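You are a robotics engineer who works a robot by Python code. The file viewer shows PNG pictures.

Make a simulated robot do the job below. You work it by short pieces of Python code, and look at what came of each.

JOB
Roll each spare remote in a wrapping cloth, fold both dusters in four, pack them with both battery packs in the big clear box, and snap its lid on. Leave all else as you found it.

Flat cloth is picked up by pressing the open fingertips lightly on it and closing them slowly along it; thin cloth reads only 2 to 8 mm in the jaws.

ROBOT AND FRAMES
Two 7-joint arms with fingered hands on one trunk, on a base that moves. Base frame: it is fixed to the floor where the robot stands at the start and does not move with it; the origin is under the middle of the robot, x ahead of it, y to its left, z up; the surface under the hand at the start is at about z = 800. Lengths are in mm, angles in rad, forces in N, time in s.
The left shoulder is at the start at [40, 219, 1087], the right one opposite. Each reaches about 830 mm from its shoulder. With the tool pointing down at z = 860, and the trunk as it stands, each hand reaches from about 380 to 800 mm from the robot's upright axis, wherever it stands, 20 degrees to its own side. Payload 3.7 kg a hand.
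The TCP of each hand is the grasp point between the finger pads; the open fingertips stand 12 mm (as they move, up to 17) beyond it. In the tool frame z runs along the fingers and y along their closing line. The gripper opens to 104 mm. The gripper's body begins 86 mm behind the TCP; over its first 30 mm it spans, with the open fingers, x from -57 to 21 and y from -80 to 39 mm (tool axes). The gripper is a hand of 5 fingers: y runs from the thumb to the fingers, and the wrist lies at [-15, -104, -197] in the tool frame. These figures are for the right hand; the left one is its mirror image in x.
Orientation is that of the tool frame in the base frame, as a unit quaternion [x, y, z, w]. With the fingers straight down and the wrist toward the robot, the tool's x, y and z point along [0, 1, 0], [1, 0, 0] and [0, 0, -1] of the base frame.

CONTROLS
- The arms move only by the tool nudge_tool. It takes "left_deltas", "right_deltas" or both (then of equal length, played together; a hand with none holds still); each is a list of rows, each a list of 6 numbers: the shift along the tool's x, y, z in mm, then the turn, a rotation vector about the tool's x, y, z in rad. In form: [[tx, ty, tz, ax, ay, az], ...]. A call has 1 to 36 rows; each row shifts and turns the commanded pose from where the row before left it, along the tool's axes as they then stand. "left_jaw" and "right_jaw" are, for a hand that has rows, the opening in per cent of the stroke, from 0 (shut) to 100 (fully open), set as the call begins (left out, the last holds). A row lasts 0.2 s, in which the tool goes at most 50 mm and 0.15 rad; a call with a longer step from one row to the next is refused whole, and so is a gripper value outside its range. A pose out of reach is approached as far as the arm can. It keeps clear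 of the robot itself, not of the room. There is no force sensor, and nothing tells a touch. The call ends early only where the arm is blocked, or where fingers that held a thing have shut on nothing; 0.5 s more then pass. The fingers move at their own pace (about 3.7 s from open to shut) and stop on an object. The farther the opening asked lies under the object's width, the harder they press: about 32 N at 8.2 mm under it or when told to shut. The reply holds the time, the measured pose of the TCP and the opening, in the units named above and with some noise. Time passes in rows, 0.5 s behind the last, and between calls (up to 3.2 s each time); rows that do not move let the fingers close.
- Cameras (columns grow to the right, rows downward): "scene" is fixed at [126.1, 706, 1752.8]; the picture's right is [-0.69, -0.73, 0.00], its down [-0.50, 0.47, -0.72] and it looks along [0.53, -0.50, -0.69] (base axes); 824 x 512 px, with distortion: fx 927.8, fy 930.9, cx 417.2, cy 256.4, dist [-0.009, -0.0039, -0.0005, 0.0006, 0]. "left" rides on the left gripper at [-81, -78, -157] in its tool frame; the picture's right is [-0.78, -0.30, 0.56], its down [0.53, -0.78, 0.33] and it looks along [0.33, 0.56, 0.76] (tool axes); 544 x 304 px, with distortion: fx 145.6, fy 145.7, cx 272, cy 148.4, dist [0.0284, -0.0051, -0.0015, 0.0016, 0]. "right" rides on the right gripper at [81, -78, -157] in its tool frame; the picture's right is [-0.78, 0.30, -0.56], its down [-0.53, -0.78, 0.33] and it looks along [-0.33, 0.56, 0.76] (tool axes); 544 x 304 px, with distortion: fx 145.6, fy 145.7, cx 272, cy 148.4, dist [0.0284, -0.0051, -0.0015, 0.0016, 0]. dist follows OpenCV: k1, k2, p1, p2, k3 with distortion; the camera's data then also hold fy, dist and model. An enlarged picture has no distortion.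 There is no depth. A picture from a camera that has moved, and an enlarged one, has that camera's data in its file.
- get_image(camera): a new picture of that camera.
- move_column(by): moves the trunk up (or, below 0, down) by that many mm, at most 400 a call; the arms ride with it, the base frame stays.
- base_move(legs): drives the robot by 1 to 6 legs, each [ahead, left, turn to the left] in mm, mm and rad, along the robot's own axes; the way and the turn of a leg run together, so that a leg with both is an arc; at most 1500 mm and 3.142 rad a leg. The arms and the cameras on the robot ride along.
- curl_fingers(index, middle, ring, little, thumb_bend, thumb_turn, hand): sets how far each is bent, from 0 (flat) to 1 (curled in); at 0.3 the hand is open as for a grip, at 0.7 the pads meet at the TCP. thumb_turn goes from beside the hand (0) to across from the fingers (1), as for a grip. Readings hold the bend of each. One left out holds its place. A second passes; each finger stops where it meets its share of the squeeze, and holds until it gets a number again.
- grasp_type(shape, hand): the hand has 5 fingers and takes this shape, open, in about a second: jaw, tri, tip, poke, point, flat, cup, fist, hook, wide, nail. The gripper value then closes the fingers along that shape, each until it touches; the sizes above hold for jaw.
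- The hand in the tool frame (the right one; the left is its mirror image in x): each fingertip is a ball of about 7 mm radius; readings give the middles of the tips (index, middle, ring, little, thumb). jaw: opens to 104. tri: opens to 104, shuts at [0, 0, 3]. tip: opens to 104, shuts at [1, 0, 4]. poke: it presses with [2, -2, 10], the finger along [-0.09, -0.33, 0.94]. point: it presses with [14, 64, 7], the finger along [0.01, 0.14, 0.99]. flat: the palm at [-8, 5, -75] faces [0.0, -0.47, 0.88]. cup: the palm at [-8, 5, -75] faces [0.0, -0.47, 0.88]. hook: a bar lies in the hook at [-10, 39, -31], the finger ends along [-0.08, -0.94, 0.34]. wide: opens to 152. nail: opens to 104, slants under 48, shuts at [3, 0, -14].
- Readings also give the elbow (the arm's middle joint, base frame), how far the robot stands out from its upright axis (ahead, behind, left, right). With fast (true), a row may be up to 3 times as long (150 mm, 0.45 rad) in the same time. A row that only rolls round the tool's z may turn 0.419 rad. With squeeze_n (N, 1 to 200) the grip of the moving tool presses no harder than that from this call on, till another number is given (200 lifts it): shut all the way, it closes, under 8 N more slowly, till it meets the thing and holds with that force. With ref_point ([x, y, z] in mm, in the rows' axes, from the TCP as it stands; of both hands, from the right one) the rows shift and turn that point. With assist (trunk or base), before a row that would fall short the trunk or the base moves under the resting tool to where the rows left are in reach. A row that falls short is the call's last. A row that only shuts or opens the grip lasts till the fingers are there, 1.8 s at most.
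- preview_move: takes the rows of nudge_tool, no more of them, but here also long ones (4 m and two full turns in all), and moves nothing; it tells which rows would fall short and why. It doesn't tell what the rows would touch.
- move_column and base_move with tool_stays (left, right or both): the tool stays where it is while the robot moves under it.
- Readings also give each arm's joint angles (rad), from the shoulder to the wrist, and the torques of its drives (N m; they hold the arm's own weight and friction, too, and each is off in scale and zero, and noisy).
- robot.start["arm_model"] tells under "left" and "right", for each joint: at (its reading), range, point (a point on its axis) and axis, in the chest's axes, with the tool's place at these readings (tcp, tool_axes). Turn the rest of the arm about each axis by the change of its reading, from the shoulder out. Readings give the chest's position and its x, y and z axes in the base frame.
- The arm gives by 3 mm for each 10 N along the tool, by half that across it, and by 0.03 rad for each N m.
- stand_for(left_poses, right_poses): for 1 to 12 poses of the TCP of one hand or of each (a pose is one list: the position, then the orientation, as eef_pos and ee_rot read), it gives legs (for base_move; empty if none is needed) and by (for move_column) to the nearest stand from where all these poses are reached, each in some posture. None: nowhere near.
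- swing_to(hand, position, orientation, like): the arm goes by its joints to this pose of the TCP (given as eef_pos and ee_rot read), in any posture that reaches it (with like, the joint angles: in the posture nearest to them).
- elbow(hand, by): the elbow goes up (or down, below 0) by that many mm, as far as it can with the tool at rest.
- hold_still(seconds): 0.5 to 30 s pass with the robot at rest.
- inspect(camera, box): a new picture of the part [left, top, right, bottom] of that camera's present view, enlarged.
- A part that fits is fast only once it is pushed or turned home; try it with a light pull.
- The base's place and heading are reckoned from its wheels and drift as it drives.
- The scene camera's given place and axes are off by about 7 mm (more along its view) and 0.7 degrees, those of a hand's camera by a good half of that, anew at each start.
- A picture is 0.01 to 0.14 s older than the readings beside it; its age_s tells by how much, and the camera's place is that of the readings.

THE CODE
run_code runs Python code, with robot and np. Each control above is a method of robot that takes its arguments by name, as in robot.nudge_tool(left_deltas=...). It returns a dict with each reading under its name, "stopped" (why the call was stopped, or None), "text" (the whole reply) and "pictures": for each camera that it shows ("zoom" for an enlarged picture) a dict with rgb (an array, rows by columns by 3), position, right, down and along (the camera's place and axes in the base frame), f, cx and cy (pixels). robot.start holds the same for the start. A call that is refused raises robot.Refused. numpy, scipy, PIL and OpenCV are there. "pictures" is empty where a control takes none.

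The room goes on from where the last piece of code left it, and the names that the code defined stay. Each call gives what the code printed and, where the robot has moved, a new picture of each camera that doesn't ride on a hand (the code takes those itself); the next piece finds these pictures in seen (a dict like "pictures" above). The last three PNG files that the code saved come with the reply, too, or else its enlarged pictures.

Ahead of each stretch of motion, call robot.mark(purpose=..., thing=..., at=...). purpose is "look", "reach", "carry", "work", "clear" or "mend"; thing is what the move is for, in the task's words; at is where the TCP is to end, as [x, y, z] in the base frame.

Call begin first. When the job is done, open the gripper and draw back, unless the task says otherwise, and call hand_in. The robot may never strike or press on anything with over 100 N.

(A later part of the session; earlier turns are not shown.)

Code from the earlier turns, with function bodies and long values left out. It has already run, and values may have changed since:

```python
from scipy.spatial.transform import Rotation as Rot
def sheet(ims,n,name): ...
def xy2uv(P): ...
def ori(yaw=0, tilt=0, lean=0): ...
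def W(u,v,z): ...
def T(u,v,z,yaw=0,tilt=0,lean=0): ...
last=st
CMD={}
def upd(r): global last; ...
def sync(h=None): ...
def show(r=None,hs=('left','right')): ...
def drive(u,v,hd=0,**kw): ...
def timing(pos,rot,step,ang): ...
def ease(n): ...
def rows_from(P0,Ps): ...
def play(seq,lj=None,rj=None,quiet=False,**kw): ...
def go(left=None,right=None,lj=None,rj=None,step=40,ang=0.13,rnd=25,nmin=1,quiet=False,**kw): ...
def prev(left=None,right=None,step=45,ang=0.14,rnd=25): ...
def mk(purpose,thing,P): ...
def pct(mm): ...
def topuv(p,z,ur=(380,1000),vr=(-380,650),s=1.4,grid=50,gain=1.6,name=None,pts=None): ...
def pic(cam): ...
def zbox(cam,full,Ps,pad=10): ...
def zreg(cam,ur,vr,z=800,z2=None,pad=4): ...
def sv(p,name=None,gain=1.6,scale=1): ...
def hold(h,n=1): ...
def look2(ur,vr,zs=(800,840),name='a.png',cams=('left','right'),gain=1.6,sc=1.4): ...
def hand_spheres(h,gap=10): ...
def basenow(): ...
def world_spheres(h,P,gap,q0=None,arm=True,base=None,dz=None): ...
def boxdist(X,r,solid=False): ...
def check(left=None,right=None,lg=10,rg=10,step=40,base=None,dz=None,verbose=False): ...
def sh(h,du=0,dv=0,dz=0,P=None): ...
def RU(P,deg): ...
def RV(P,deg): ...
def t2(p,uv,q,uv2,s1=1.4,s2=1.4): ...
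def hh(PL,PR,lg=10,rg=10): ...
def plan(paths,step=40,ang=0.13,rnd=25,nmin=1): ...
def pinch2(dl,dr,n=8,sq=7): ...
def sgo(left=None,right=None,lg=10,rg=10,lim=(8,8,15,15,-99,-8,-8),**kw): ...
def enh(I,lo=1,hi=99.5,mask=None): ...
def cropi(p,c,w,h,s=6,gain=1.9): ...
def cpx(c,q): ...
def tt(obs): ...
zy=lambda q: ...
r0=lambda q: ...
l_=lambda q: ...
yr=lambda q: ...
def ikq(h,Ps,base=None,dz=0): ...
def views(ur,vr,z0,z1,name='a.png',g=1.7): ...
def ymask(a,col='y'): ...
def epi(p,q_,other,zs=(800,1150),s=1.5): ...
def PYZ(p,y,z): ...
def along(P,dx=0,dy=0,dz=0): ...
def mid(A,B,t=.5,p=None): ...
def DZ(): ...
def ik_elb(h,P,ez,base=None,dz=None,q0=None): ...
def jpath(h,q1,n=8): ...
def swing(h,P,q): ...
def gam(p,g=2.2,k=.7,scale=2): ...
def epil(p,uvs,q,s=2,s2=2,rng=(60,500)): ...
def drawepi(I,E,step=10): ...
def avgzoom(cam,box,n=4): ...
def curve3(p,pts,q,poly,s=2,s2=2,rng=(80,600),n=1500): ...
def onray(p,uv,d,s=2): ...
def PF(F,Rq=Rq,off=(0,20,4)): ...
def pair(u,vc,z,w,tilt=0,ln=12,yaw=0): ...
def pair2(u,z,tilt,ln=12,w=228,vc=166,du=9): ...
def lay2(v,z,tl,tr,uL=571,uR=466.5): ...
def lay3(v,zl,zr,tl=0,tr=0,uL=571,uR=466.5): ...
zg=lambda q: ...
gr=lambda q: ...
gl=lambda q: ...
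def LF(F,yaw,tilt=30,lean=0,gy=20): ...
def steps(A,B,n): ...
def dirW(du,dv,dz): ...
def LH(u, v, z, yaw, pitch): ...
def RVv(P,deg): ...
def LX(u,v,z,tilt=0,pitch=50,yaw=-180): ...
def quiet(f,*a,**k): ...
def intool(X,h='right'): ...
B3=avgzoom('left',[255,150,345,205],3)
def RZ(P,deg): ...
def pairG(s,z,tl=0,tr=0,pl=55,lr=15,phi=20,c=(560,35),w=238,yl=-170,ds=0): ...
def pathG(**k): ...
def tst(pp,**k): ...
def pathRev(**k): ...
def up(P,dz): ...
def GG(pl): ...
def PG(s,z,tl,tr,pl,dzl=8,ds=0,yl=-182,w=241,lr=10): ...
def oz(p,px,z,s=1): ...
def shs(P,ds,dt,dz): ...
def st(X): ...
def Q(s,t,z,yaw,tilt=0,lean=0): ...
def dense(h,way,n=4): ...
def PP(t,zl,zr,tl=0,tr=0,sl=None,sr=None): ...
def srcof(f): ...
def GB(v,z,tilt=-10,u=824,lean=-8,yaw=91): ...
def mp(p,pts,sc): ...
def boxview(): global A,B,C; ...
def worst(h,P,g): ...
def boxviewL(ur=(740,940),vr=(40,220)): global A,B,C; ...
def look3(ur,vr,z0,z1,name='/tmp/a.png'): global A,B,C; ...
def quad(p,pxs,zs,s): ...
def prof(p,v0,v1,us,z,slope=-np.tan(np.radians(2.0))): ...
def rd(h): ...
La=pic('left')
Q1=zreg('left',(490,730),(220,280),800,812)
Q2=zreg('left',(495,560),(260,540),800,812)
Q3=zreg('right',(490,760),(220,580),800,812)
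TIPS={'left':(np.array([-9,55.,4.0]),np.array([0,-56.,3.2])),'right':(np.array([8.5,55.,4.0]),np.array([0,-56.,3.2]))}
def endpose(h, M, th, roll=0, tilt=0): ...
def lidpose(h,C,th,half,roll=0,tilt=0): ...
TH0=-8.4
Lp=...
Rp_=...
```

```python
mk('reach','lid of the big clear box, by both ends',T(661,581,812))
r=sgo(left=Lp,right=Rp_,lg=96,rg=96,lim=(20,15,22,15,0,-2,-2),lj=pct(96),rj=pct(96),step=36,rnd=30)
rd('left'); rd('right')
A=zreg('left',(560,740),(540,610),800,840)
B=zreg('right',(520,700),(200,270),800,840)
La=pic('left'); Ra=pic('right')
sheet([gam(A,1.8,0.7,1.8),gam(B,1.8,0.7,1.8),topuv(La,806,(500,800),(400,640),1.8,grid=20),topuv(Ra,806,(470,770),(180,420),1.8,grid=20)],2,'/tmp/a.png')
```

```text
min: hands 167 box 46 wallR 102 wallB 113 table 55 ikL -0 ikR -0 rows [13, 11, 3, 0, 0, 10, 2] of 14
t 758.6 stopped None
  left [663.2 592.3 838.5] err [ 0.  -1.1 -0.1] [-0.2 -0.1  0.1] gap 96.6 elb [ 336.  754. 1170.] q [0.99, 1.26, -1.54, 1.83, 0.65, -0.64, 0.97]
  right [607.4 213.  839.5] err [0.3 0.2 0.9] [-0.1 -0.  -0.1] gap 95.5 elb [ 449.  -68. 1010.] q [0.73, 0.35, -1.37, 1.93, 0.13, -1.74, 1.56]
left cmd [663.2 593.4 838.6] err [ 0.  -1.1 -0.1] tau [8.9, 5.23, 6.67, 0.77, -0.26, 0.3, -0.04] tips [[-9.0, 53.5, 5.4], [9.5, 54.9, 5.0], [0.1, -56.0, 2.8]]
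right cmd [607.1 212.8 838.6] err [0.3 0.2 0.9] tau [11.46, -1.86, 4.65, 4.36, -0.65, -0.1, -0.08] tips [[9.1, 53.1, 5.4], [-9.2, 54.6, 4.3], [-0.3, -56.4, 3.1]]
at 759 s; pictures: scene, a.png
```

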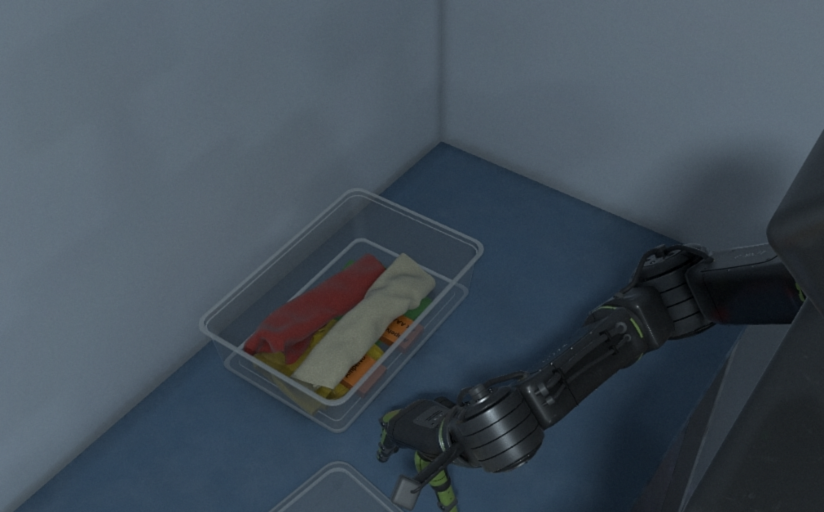

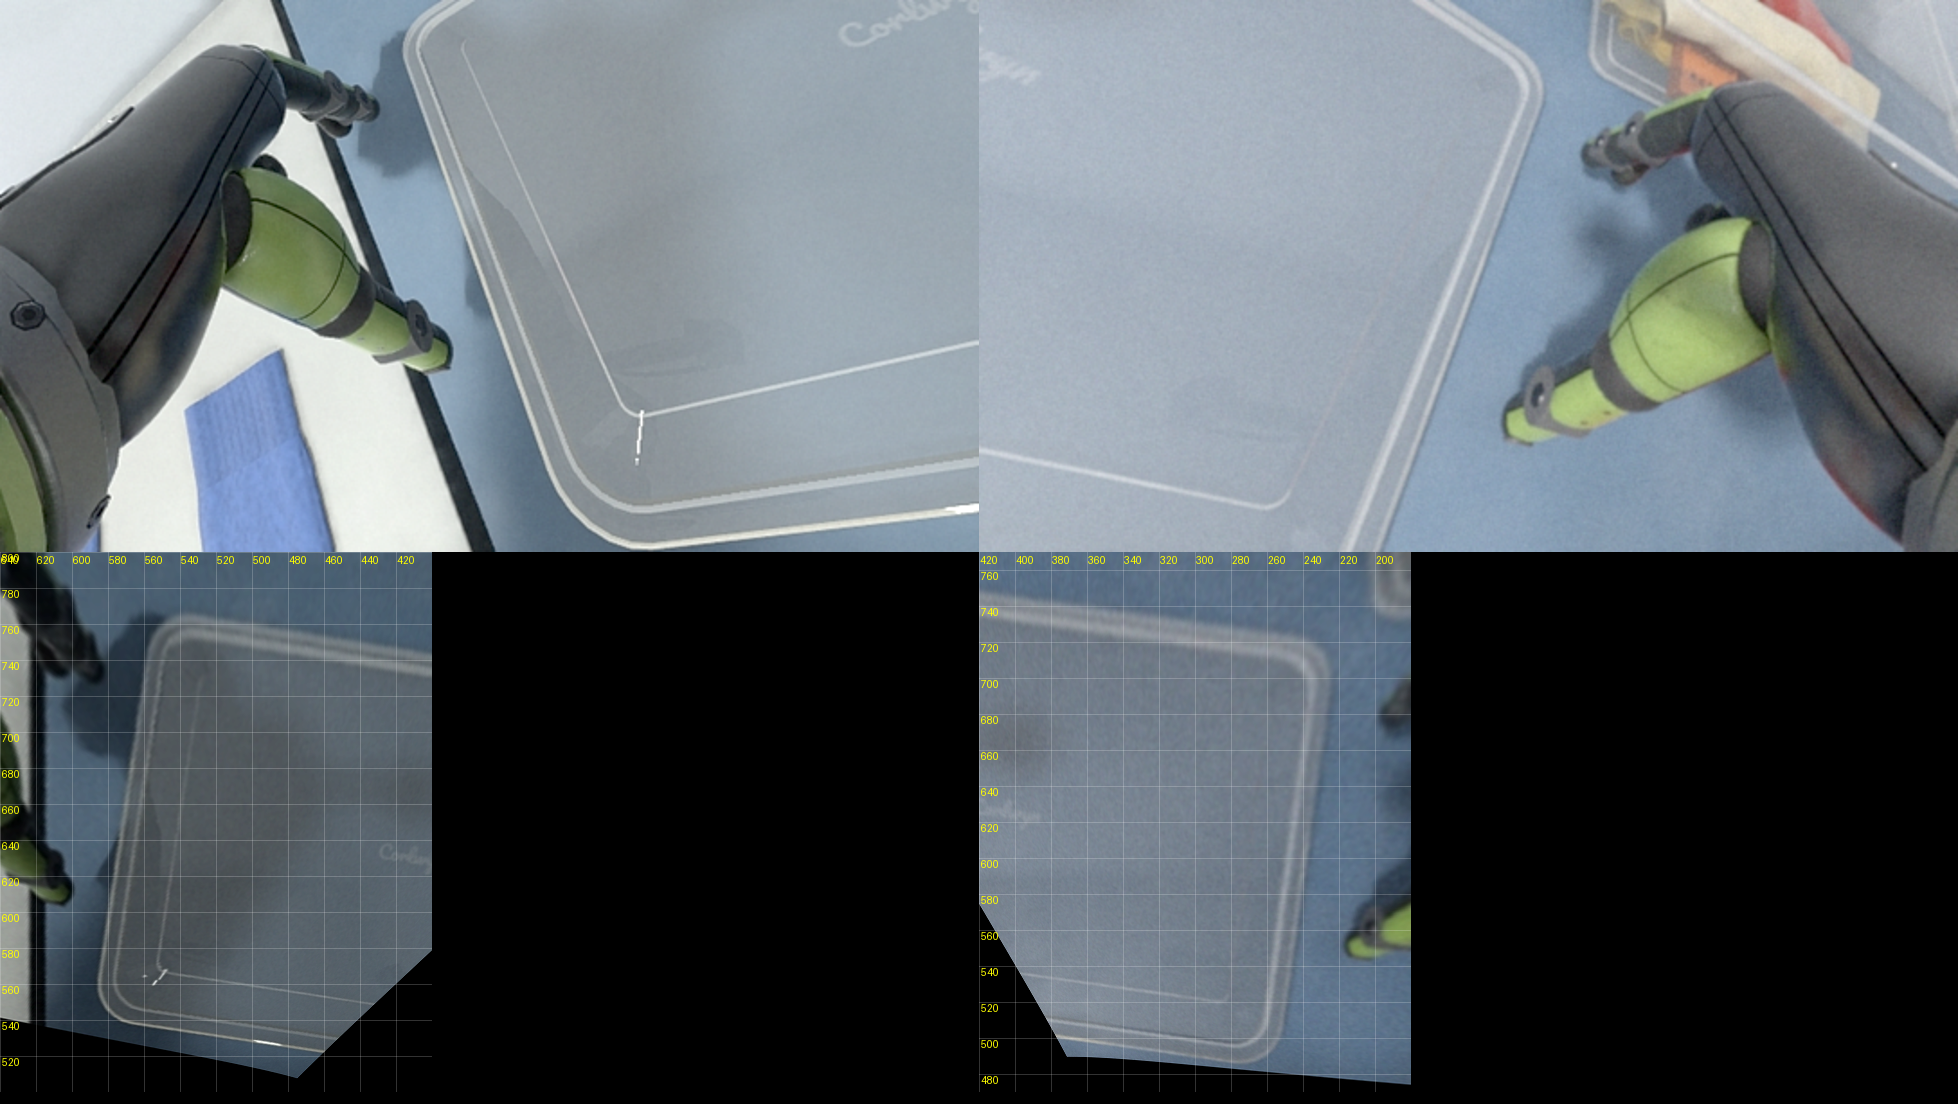

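```python
TIPS={'left':(np.array([-9,53.8,4.8]),np.array([0,-56.,3.0])),'right':(np.array([9,53.5,4.8]),np.array([0,-56.3,3.1]))}
EL=np.array([654,574.]); ER=np.array([599.5,241.]); thL,thR=-8.5,-7.9
def ends(gap,zl,zr):
    aL=np.array([-np.sin(np.radians(thL)),np.cos(np.radians(thL))]); aR=np.array([-np.sin(np.radians(thR)),np.cos(np.radians(thR))])
    return endpose('left',(*(EL+(7+gap)*aL),zl),thL),endpose('right',(*(ER-(7+gap)*aR),zr),thR)
Pl,Pr=ends(6,811,813)
r=go(left=[Pl],right=[Pr],step=12,quiet=True); rd('left'); rd('right')
A=zreg('left',(590,720),(560,600),800,820)
B=zreg('right',(530,670),(215,255),800,820)
sheet([gam(A,1.8,0.7,1.8),gam(B,1.8,0.7,1.8)],2,'/tmp/a.png')
```

```text
left cmd [657.3 591.3 814.9] err [ 0.6 -0.6 -0.9] tau [8.43, 5.65, 6.62, 0.93, -0.32, 0.3, -0.03] tips [[-9.0, 53.5, 5.4], [9.5, 54.9, 5.0], [0.1, -56.0, 2.8]]
right cmd [598.  223.4 817. ] err [0.1 0.4 0.5] tau [10.89, -3.04, 3.81, 4.79, -0.53, -0.12, -0.06] tips [[9.1, 53.1, 5.4], [-9.2, 54.6, 4.3], [-0.3, -56.4, 3.1]]
at 760 s; pictures: scene, a.png
```

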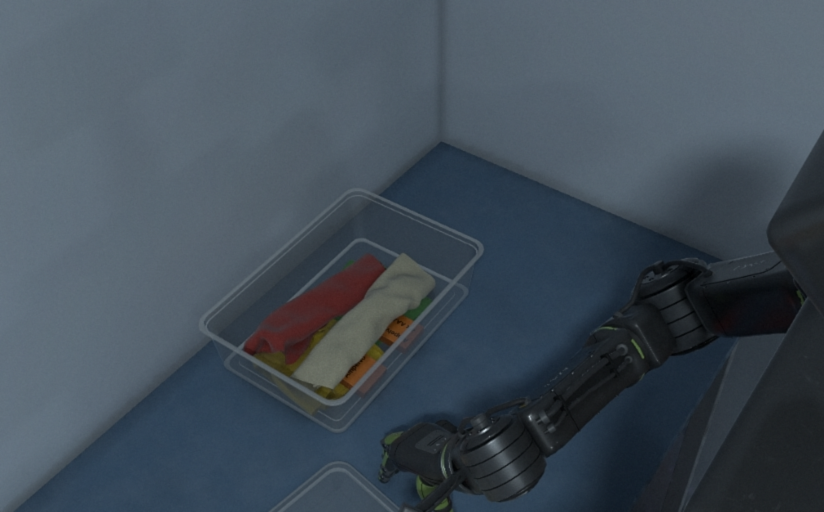

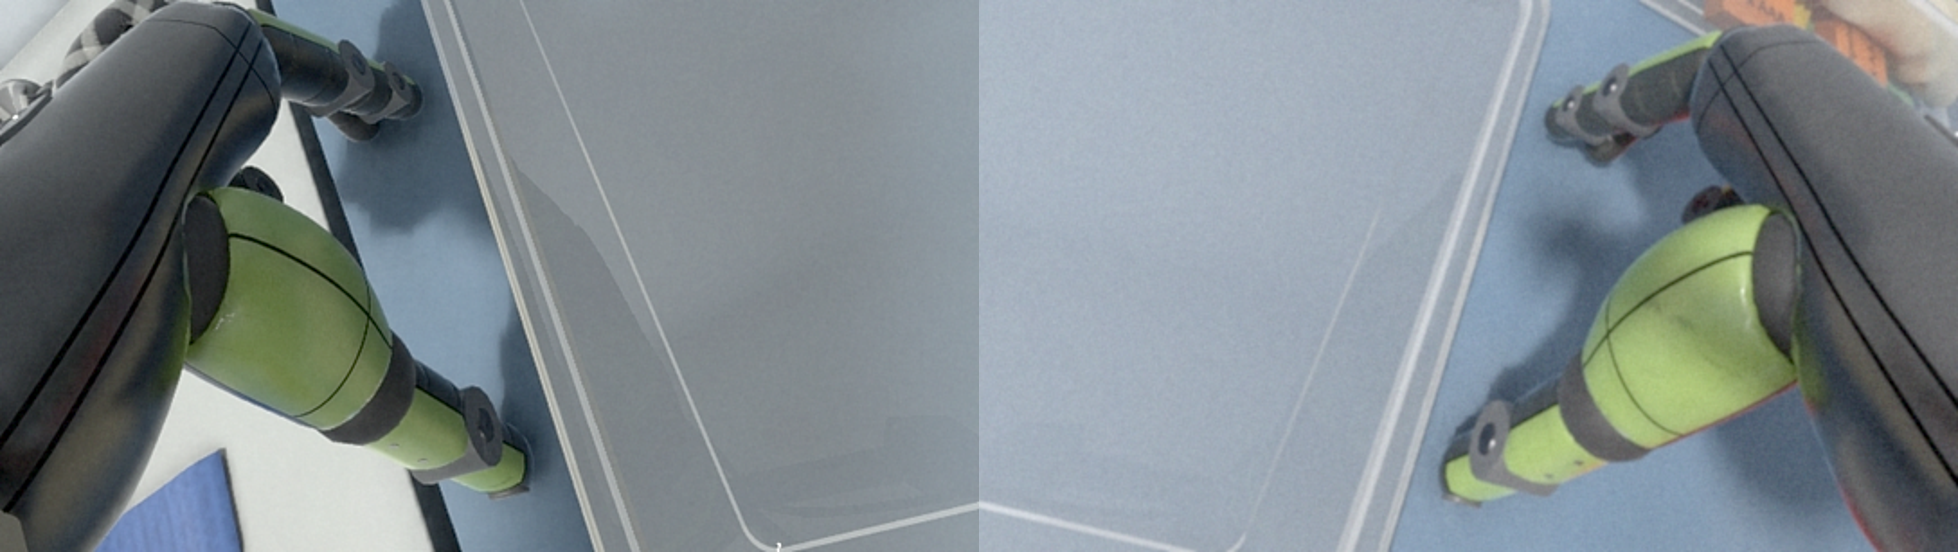

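```python
def ez(h): return last[h+'_eef_pos'][2]-CMD[h][0][2]
e0={h:ez(h) for h in ('left','right')}; zz={'left':811.,'right':813.}; done={'left':False,'right':False}
for k in range(4):
    for h in zz:
        if not done[h]: zz[h]-=3 if k==0 else 2
    Pl,Pr=ends(6,zz['left'],zz['right'])
    r=play({'left':[Pl],'right':[Pr]},quiet=True); rd('left'); rd('right')
    for h in zz:
        if ez(h)-e0[h]>1.9: done[h]=True
    if all(done.values()): break
print(zz,done)
A=zreg('left',(590,720),(560,600),800,820)
B=zreg('right',(530,670),(215,255),800,820)
sheet([gam(A,1.8,0.7,1.8),gam(B,1.8,0.7,1.8)],2,'/tmp/a.png')
```

```text
left cmd [657.3 591.3 811.9] err [ 0.4 -0.3 -0.4] tau [8.37, 6.0, 6.49, 1.08, -0.31, 0.22, 0.03] tips [[-9.0, 53.5, 5.4], [9.5, 54.9, 5.0], [0.1, -56.0, 2.8]]
right cmd [598.  223.4 814. ] err [-0.3 -0.6  0.5] tau [10.66, -3.0, 4.33, 4.19, -0.7, -0.2, -0.03] tips [[9.1, 53.1, 5.4], [-9.2, 54.6, 4.3], [-0.3, -56.4, 3.1]]
left cmd [657.3 591.3 809.9] err [ 0.4 -0.3  1.1] tau [7.17, 5.46, 5.82, 0.58, -0.28, 0.04, 0.02] tips [[-9.0, 53.5, 5.4], [9.5, 54.9, 5.0], [0.1, -56.0, 2.8]]
right cmd [598.  223.4 812. ] err [-0.2 -0.6  0.3] tau [10.83, -2.83, 4.03, 4.09, -0.68, -0.12, -0.12] tips [[9.1, 53.1, 5.4], [-9.2, 54.6, 4.3], [-0.3, -56.4, 3.1]]
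left cmd [657.3 591.3 809.9] err [ 0.4 -0.3  1.1] tau [7.22, 5.64, 5.61, 0.7, -0.14, 0.1, -0.02] tips [[-9.0, 53.5, 5.4], [9.5, 54.9, 5.0], [0.1, -56.0, 2.8]]
right cmd [598.  223.4 810. ] err [-0.2 -0.2  0.8] tau [9.96, -2.88, 3.93, 4.23, -0.54, -0.09, -0.1] tips [[9.1, 53.1, 5.4], [-9.2, 54.6, 4.3], [-0.3, -56.4, 3.1]]
left cmd [657.3 591.3 809.9] err [ 0.7 -0.4  0.8] tau [7.27, 5.57, 5.41, 0.43, -0.09, 0.12, -0.05] tips [[-9.0, 53.5, 5.4], [9.5, 54.9, 5.0], [0.1, -56.0, 2.8]]
right cmd [598.  223.4 808. ] err [ 0.3 -0.1  2.6] tau [9.44, -2.29, 3.71, 3.24, -0.42, -0.11, -0.14] tips [[9.1, 53.1, 5.4], [-8.3, 54.2, 3.7], [-0.3, -56.4, 3.1]]
{'left': 806.0, 'right': 804.0} {'left': True, 'right': True}
at 762 s; pictures: scene, a.png
```

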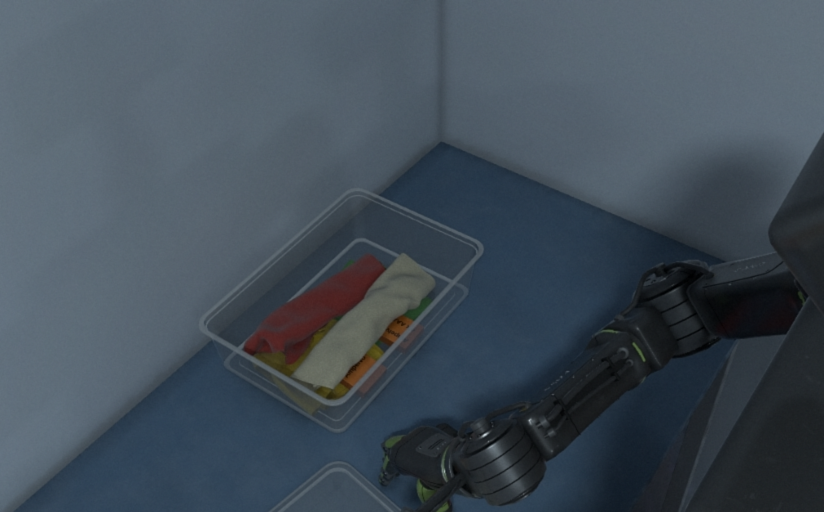

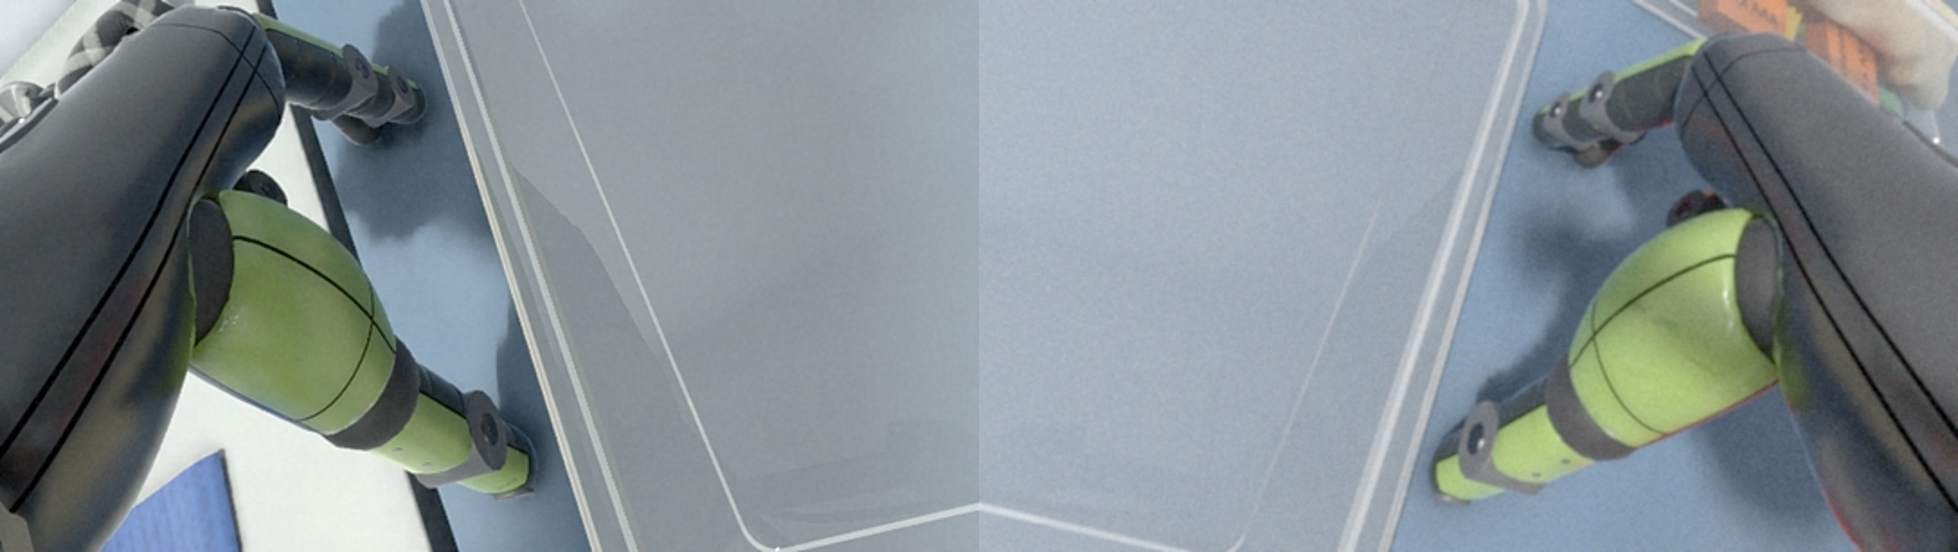

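```python
def ends2(gl,gr,zl,zr): return ends(gl,zl,zr)[0],ends(gr,zl,zr)[1]
Pl,Pr=ends2(-8,-3.5,804.5,803.5)
r=go(left=[Pl],right=[Pr],step=4,nmin=4,quiet=True); rd('left'); rd('right'); show(r,['left','right'])
A=zreg('left',(590,720),(560,600),800,820)
B=zreg('right',(530,670),(215,255),800,820)
sheet([gam(A,1.8,0.7,1.8),gam(B,1.8,0.7,1.8)],2,'/tmp/a.png')
```

```text
left cmd [655.2 577.4 808.4] err [1.7 2.4 2.5] tau [6.54, 1.95, 4.56, 2.84, 0.71, 1.07, 0.18] tips [[-7.7, 54.3, 4.8], [8.5, 55.6, 3.5], [2.6, -56.8, 3.0]]
right cmd [599.3 232.8 807.5] err [ 0.5 -2.9  2.5] tau [9.76, -4.87, 2.98, 4.48, -0.11, 1.25, 0.08] tips [[8.4, 52.2, 5.5], [-9.6, 56.2, 4.7], [-1.6, -56.4, 1.9]]
t 763.4 stopped None
  left [656.9 579.8 810.9] err [1.7 2.4 2.5] [-0.3  0.6 -0.2] gap 97.7 elb [ 341.  748. 1152.] q [0.89, 1.21, -1.51, 1.81, 0.48, -0.63, 1.1]
  right [599.8 229.9 810. ] err [ 0.5 -2.9  2.5] [-0.6 -0.4  0.3] gap 92.1 elb [443. -51. 998.] q [0.7, 0.29, -1.43, 1.84, 0.06, -1.7, 1.61]
at 763 s; pictures: scene, a.png
```

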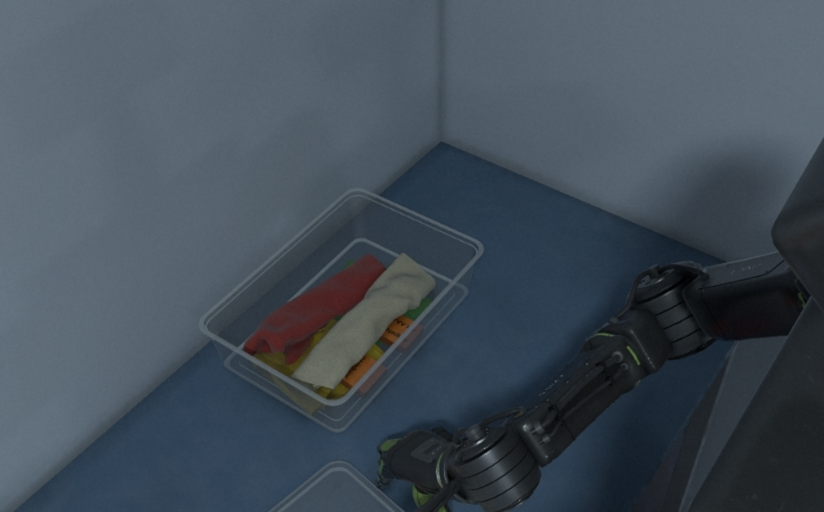

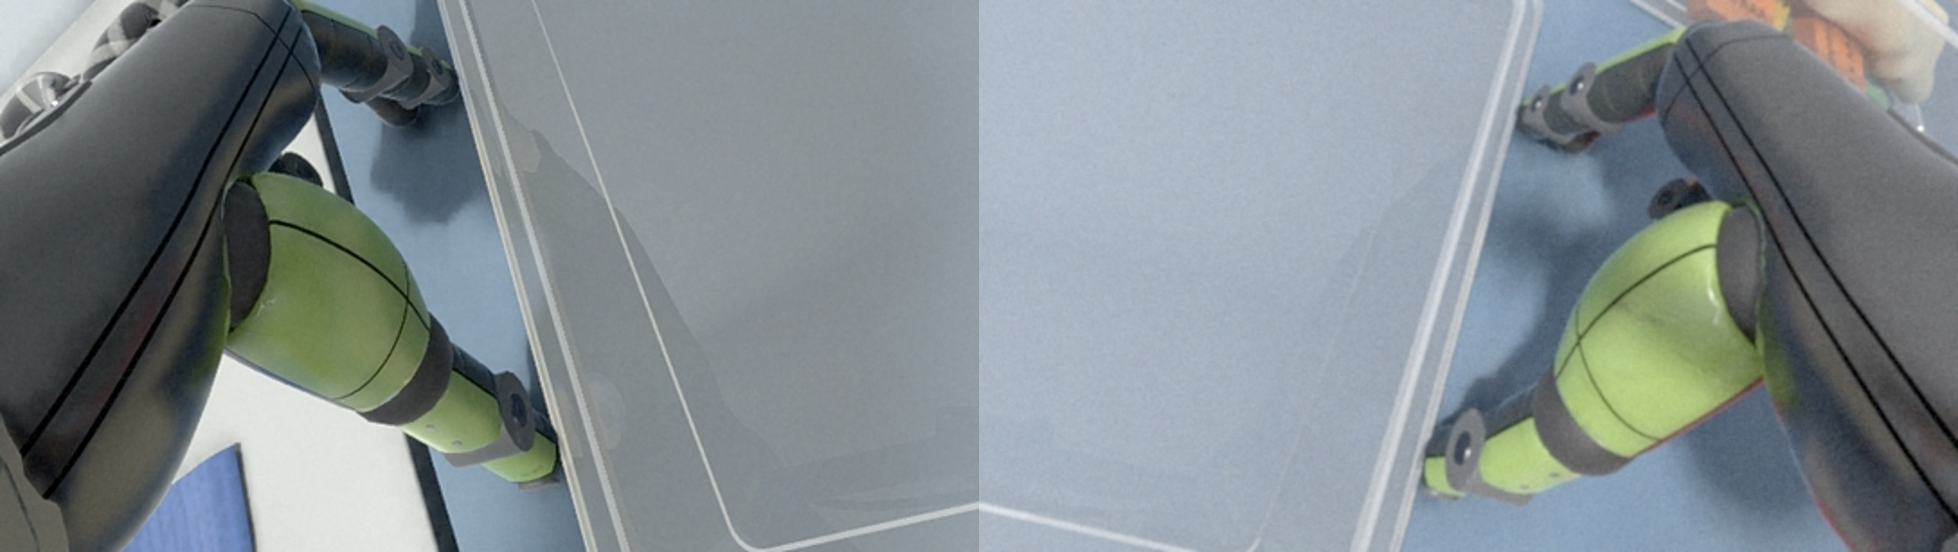

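```python
aL=np.array([-np.sin(np.radians(thL)),np.cos(np.radians(thL))]); aR=np.array([-np.sin(np.radians(thR)),np.cos(np.radians(thR))])
ML=EL+(7-8)*aL; MR=ER-(7-3.5)*aR; C0=(ML+MR)/2
def r2(a): a=np.radians(a); return np.array([[np.cos(a),-np.sin(a)],[np.sin(a),np.cos(a)]])
OFF={'left':r2(-TH0)@(ML-C0),'right':r2(-TH0)@(MR-C0)}; DTH={'left':thL-TH0,'right':thR-TH0}; DZH={'left':0.5,'right':-0.5}
print(C0,OFF)
def lid2(u,v,z,th,roll=0,sq=0,pitch=0,bank=0):
    # sq: extra squeeze per side; pitch>0: far edge lower; bank>0: left end higher (mm per side)
    out={}
    for h,s in (('left',1),('right',-1)):
        o=OFF[h]-np.array([0,s*sq]); m=np.array([u,v])+r2(th)@o
        P=endpose(h,(m[0],m[1],z+DZH[h]+s*bank),th+DTH[h],roll)
        if pitch:
            ax=W(*(r2(th)@np.array([0,1.])),0)-W(0,0,0); Rp=Rot.from_rotvec(ax*np.radians(pitch)); c=W(m[0],m[1],z+DZH[h]+s*bank)
            P=(c+Rp.apply(P[0]-c),Rp*P[1])
        out[h]=P
    return out
def lidgo(ws,step=20,rnd=20,chk=True,**kw):
    Ls=[lid2(*w)['left'] for w in ws]; Rs=[lid2(*w)['right'] for w in ws]
    if chk:
        res=check(left=Ls,right=Rs,lg=96,rg=96).min(0)
        assert res[2]>22 and res[3]>10 and res[5]>-2 and res[6]>-2,res
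    r=go(left=Ls,right=Rs,step=step,rnd=rnd,quiet=True,**kw); rd('left'); rd('right'); return r
r=lidgo([(*C0,804,TH0,0,3.5)],step=4,nmin=2)
mk('carry','lid onto the big clear box',T(841,227,890))
r=lidgo([(C0[0]-2,C0[1]-3,822,TH0,10,3.5)],step=5,nmin=4)
A=zreg('left',(590,720),(555,600),800,835)
B=zreg('right',(530,670),(215,255),800,835)
La=pic('left'); Ra=pic('right')
sheet([gam(A,1.8,0.7,1.8),gam(B,1.8,0.7,1.8),gam(La,1.6,.8,1.8),gam(Ra,1.6,.8,1.8)],2,'/tmp/a.png')
```

```text
[626.43556734 405.27210051] {'left': array([  2.61870272, 169.94454009]), 'right': array([  -2.61870272, -169.94454009])}
min: hands 125 box 68 wallR 270 wallB 246 table 34 ikL -0 ikR -0 rows [0, 0, 0, 0, 0, 0, 0] of 1
left cmd [654.7 574.  808.4] err [2.4 5.7 2.5] tau [5.4, 0.57, 4.12, 5.58, 1.06, 1.67, 0.5] tips [[-7.6, 56.3, 3.9], [8.1, 54.8, 4.7], [2.9, -54.8, 3.1]]
right cmd [599.9 236.3 807.5] err [ 1.3 -4.8  3. ] tau [9.79, -6.93, 2.99, 4.47, 0.07, 2.44, 0.42] tips [[9.0, 60.9, 1.2], [-9.7, 54.5, 4.2], [-3.0, -54.1, 2.7]]
min: hands 153 box 66 wallR 235 wallB 246 table 42 ikL -0 ikR -0 rows [0, 1, 1, 0, 0, 1, 1] of 2
left cmd [652.8 571.6 825.6] err [-0.4  3.5 -1.2] tau [8.25, 2.17, 6.68, 3.98, 1.13, 1.7, 0.69] tips [[-8.8, 56.1, 4.4], [9.0, 54.2, 4.3], [0.5, -56.8, 1.9]]
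right cmd [597.8 232.7 824.6] err [ 0.1 -4.3 -0.6] tau [10.26, -6.74, 5.29, 6.23, -0.65, 1.53, 0.65] tips [[8.6, 54.0, 4.1], [-7.9, 54.9, 3.9], [-4.4, -51.3, 3.0]]
at 766 s; pictures: scene, a.png
```

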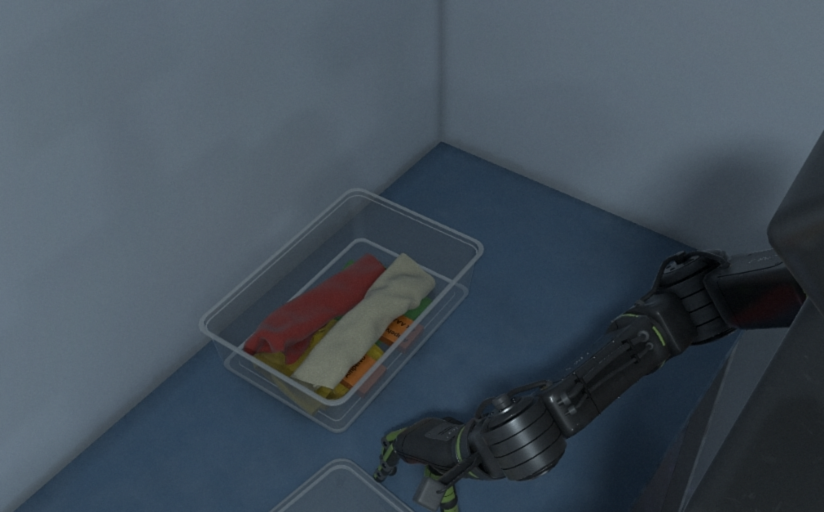

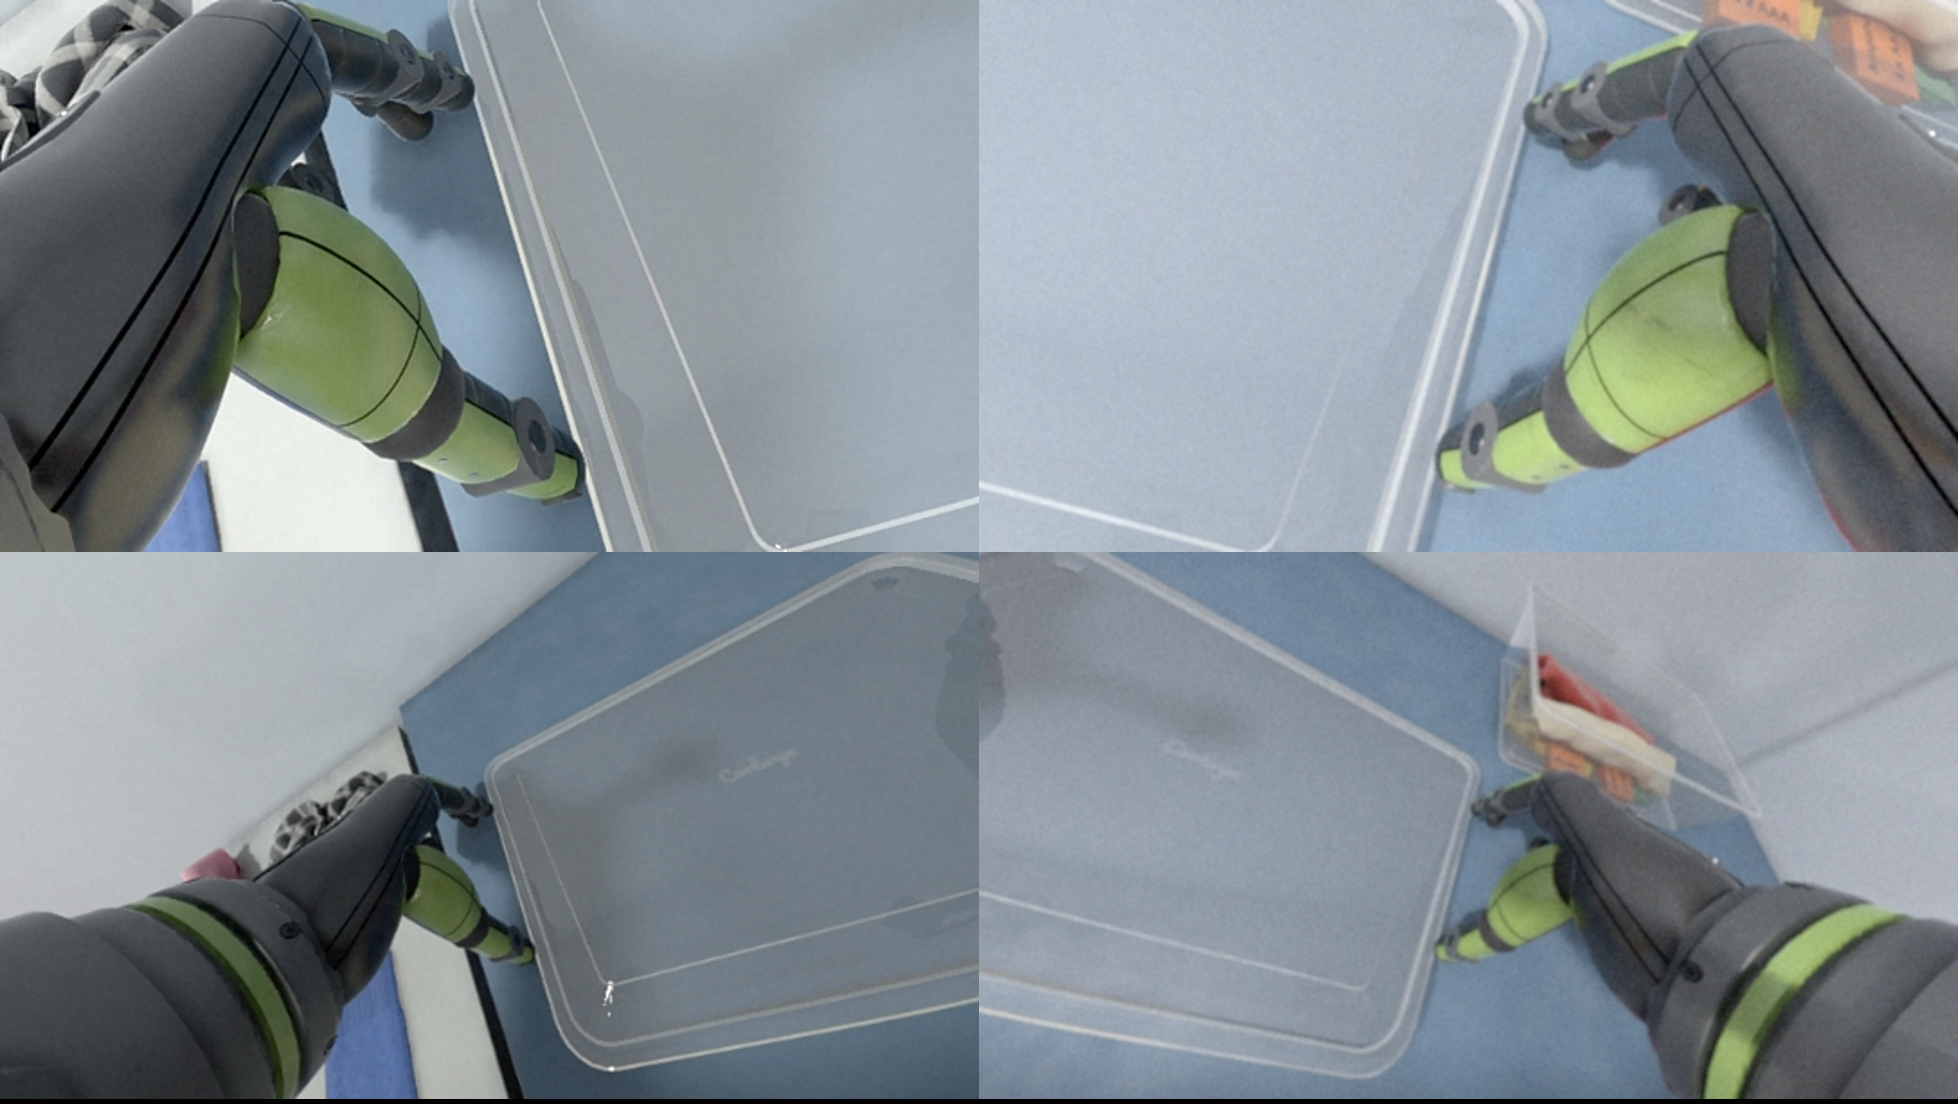

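```python
A2=zreg('left',(695,725),(555,580),815,835)
B2=zreg('right',(640,670),(215,240),815,835)
C2=zreg('scene',(640,740),(200,300),800,840)
sheet([gam(A2,1.8,0.7,1.5),gam(B2,1.8,0.7,1.5),topuv(La,817,(490,790),(220,610),2.05,grid=20),topuv(Ra,825,(470,770),(210,600),2.05,grid=20),gam(C2,2,.8,1)],2,'/tmp/a.png')
```

```text
at 766 s; pictures: a.png
```

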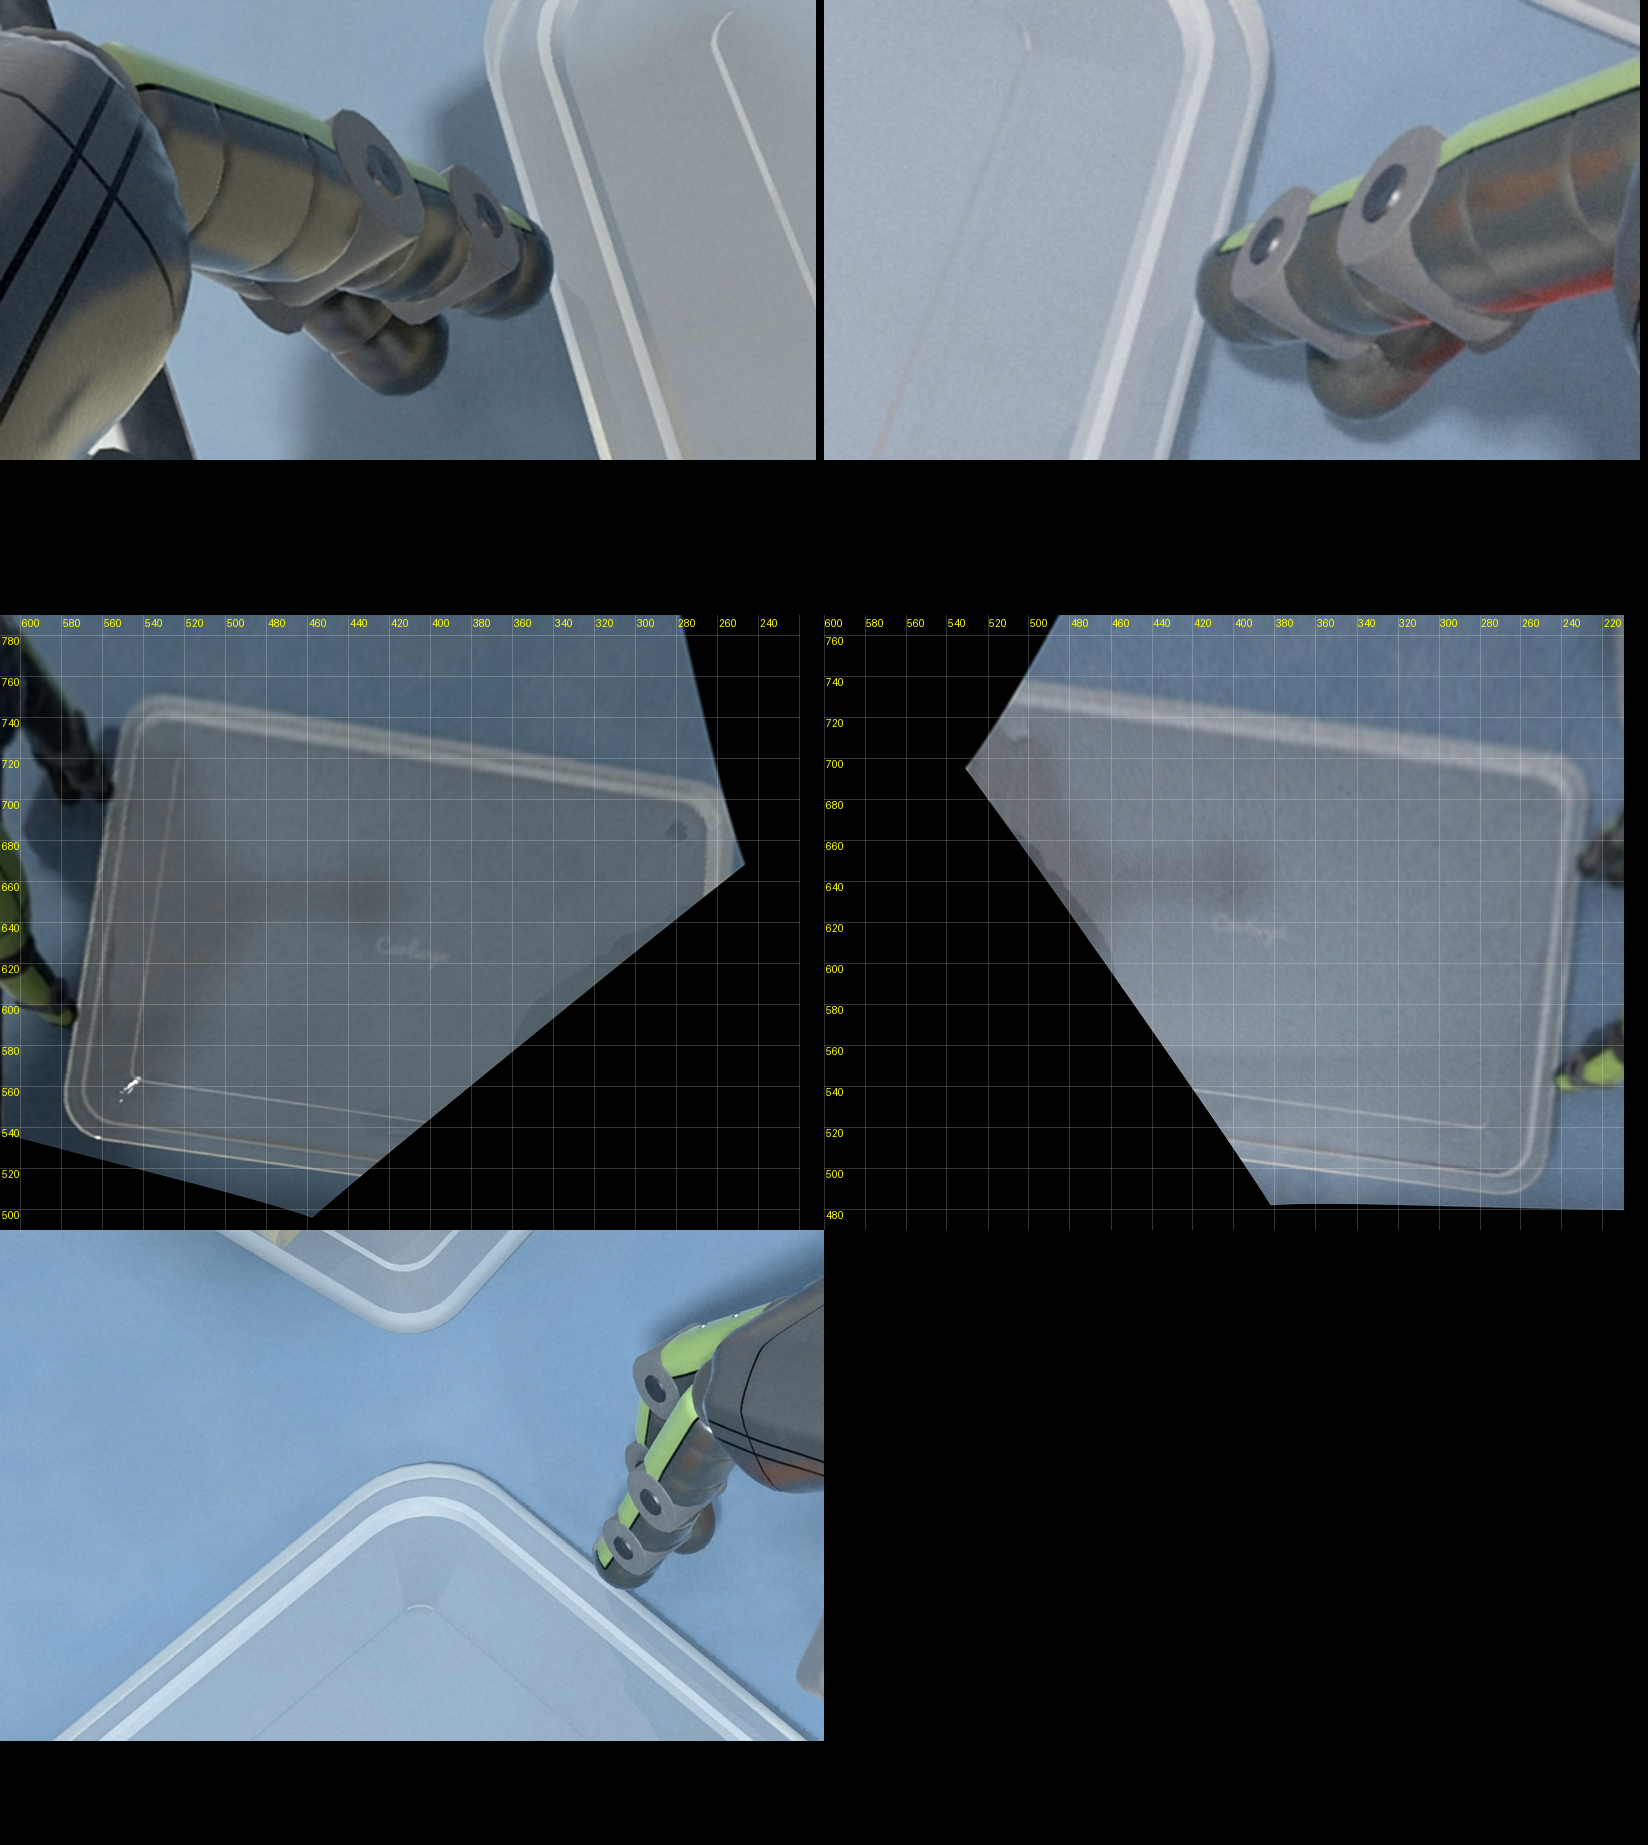

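```python
show(last,['left','right'])
def thumbpose(h,Tb,th,p,roll):
    I,Tt=TIPS[h]; l=np.linalg.norm(I-Tt)/2; t=np.radians(th); q=np.radians(p)
    M=np.array(Tb)+l*np.array([np.cos(q)*np.cos(t),np.cos(q)*np.sin(t),-np.sin(q)])
    return endpose(h,M,th,roll,-p)
TB={h:xy2uv(CMD[h][0]+CMD[h][1].apply(TIPS[h][1])) for h in ('left','right')}; print(TB)
for h,th in (('left',thL),('right',thR)):
    P=thumbpose(h,TB[h],th,0,10); print(np.linalg.norm(P[0]-CMD[h][0]),(P[1].inv()*CMD[h][1]).magnitude())
mk('mend','lid: forefingers back onto its skirt',CMD['left'])
def tp(dz,out,p,roll=10):
    return {'left':thumbpose('left',TB['left']+[0,0,dz],thL+np.degrees(out/110),p,roll),'right':thumbpose('right',TB['right']+[0,0,dz],thR-np.degrees((out+1.5)/110),p,roll)}
ws=[tp(3,6,1),tp(8,6,9.2)]
r=go(left=[w['left'] for w in ws],right=[w['right'] for w in ws],step=5,ang=0.04,rnd=3,quiet=True); rd('left'); rd('right')
def idxview():
    global A2,B2,C2,A3,B3
    pl=xy2uv(CMD['left'][0]+CMD['left'][1].apply(TIPS['left'][0])); pr=xy2uv(CMD['right'][0]+CMD['right'][1].apply(TIPS['right'][0]))
    tl=xy2uv(CMD['left'][0]+CMD['left'][1].apply(TIPS['left'][1])); tr=xy2uv(CMD['right'][0]+CMD['right'][1].apply(TIPS['right'][1]))
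    f=lambda cam,p,d=16: zreg(cam,(p[0]-d,p[0]+d),(p[1]-d,p[1]+d),p[2]-10,p[2]+10)
    A2=f('left',pl); B2=f('right',pr); A3=f('left',tl); B3=f('right',tr); C2=f('scene',pr,50)
    ims=[gam(A2,1.8,0.7,1.2),gam(B2,1.8,0.7,1.2),gam(C2,2,.8,.79),gam(A3,1.8,0.7,1.2),gam(B3,1.8,0.7,1.2)]
    try: ims.append(gam(f('scene',pl,50),2,.8,.79))
    except Exception as e: pass
    sheet(ims,3,'/tmp/a.png')
idxview()
```

```text
t 765.8 stopped None
  left [652.4 575.1 824.4] err [-0.4  3.5 -1.2] [0.3 0.5 0.7] gap 94.7 elb [ 331.  755. 1168.] q [0.96, 1.26, -1.56, 1.78, 0.8, -0.45, 0.91]
  right [597.8 228.4 824. ] err [ 0.1 -4.3 -0.6] [-0.1 -0.6 -0.9] gap 94.0 elb [429. -85. 999.] q [0.66, 0.4, -1.37, 1.96, 0.07, -1.57, 1.65]
{'left': array([596.85456282, 574.69156862, 822.5       ]), 'right': array([542.96239951, 245.5675829 , 821.5       ])}
1.1368683772161603e-13 1.993045536433795e-17
5.684341886080802e-14 5.004459255591889e-17
left cmd [652.6 574.7 824.6] err [ 0.   4.4 -1.2] tau [8.89, 0.34, 6.87, 4.68, 1.42, 1.33, 0.73] tips [[-8.8, 56.1, 4.4], [9.0, 54.2, 4.3], [-0.8, -51.6, 3.3]]
right cmd [596.5 229.  823.6] err [ 0.2 -3.8 -0.8] tau [11.39, -6.14, 5.16, 6.21, -0.17, 1.9, 0.64] tips [[8.6, 54.0, 4.1], [-7.9, 54.9, 3.9], [-4.2, -51.1, 2.7]]
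at 775 s; pictures: scene, a.png
```

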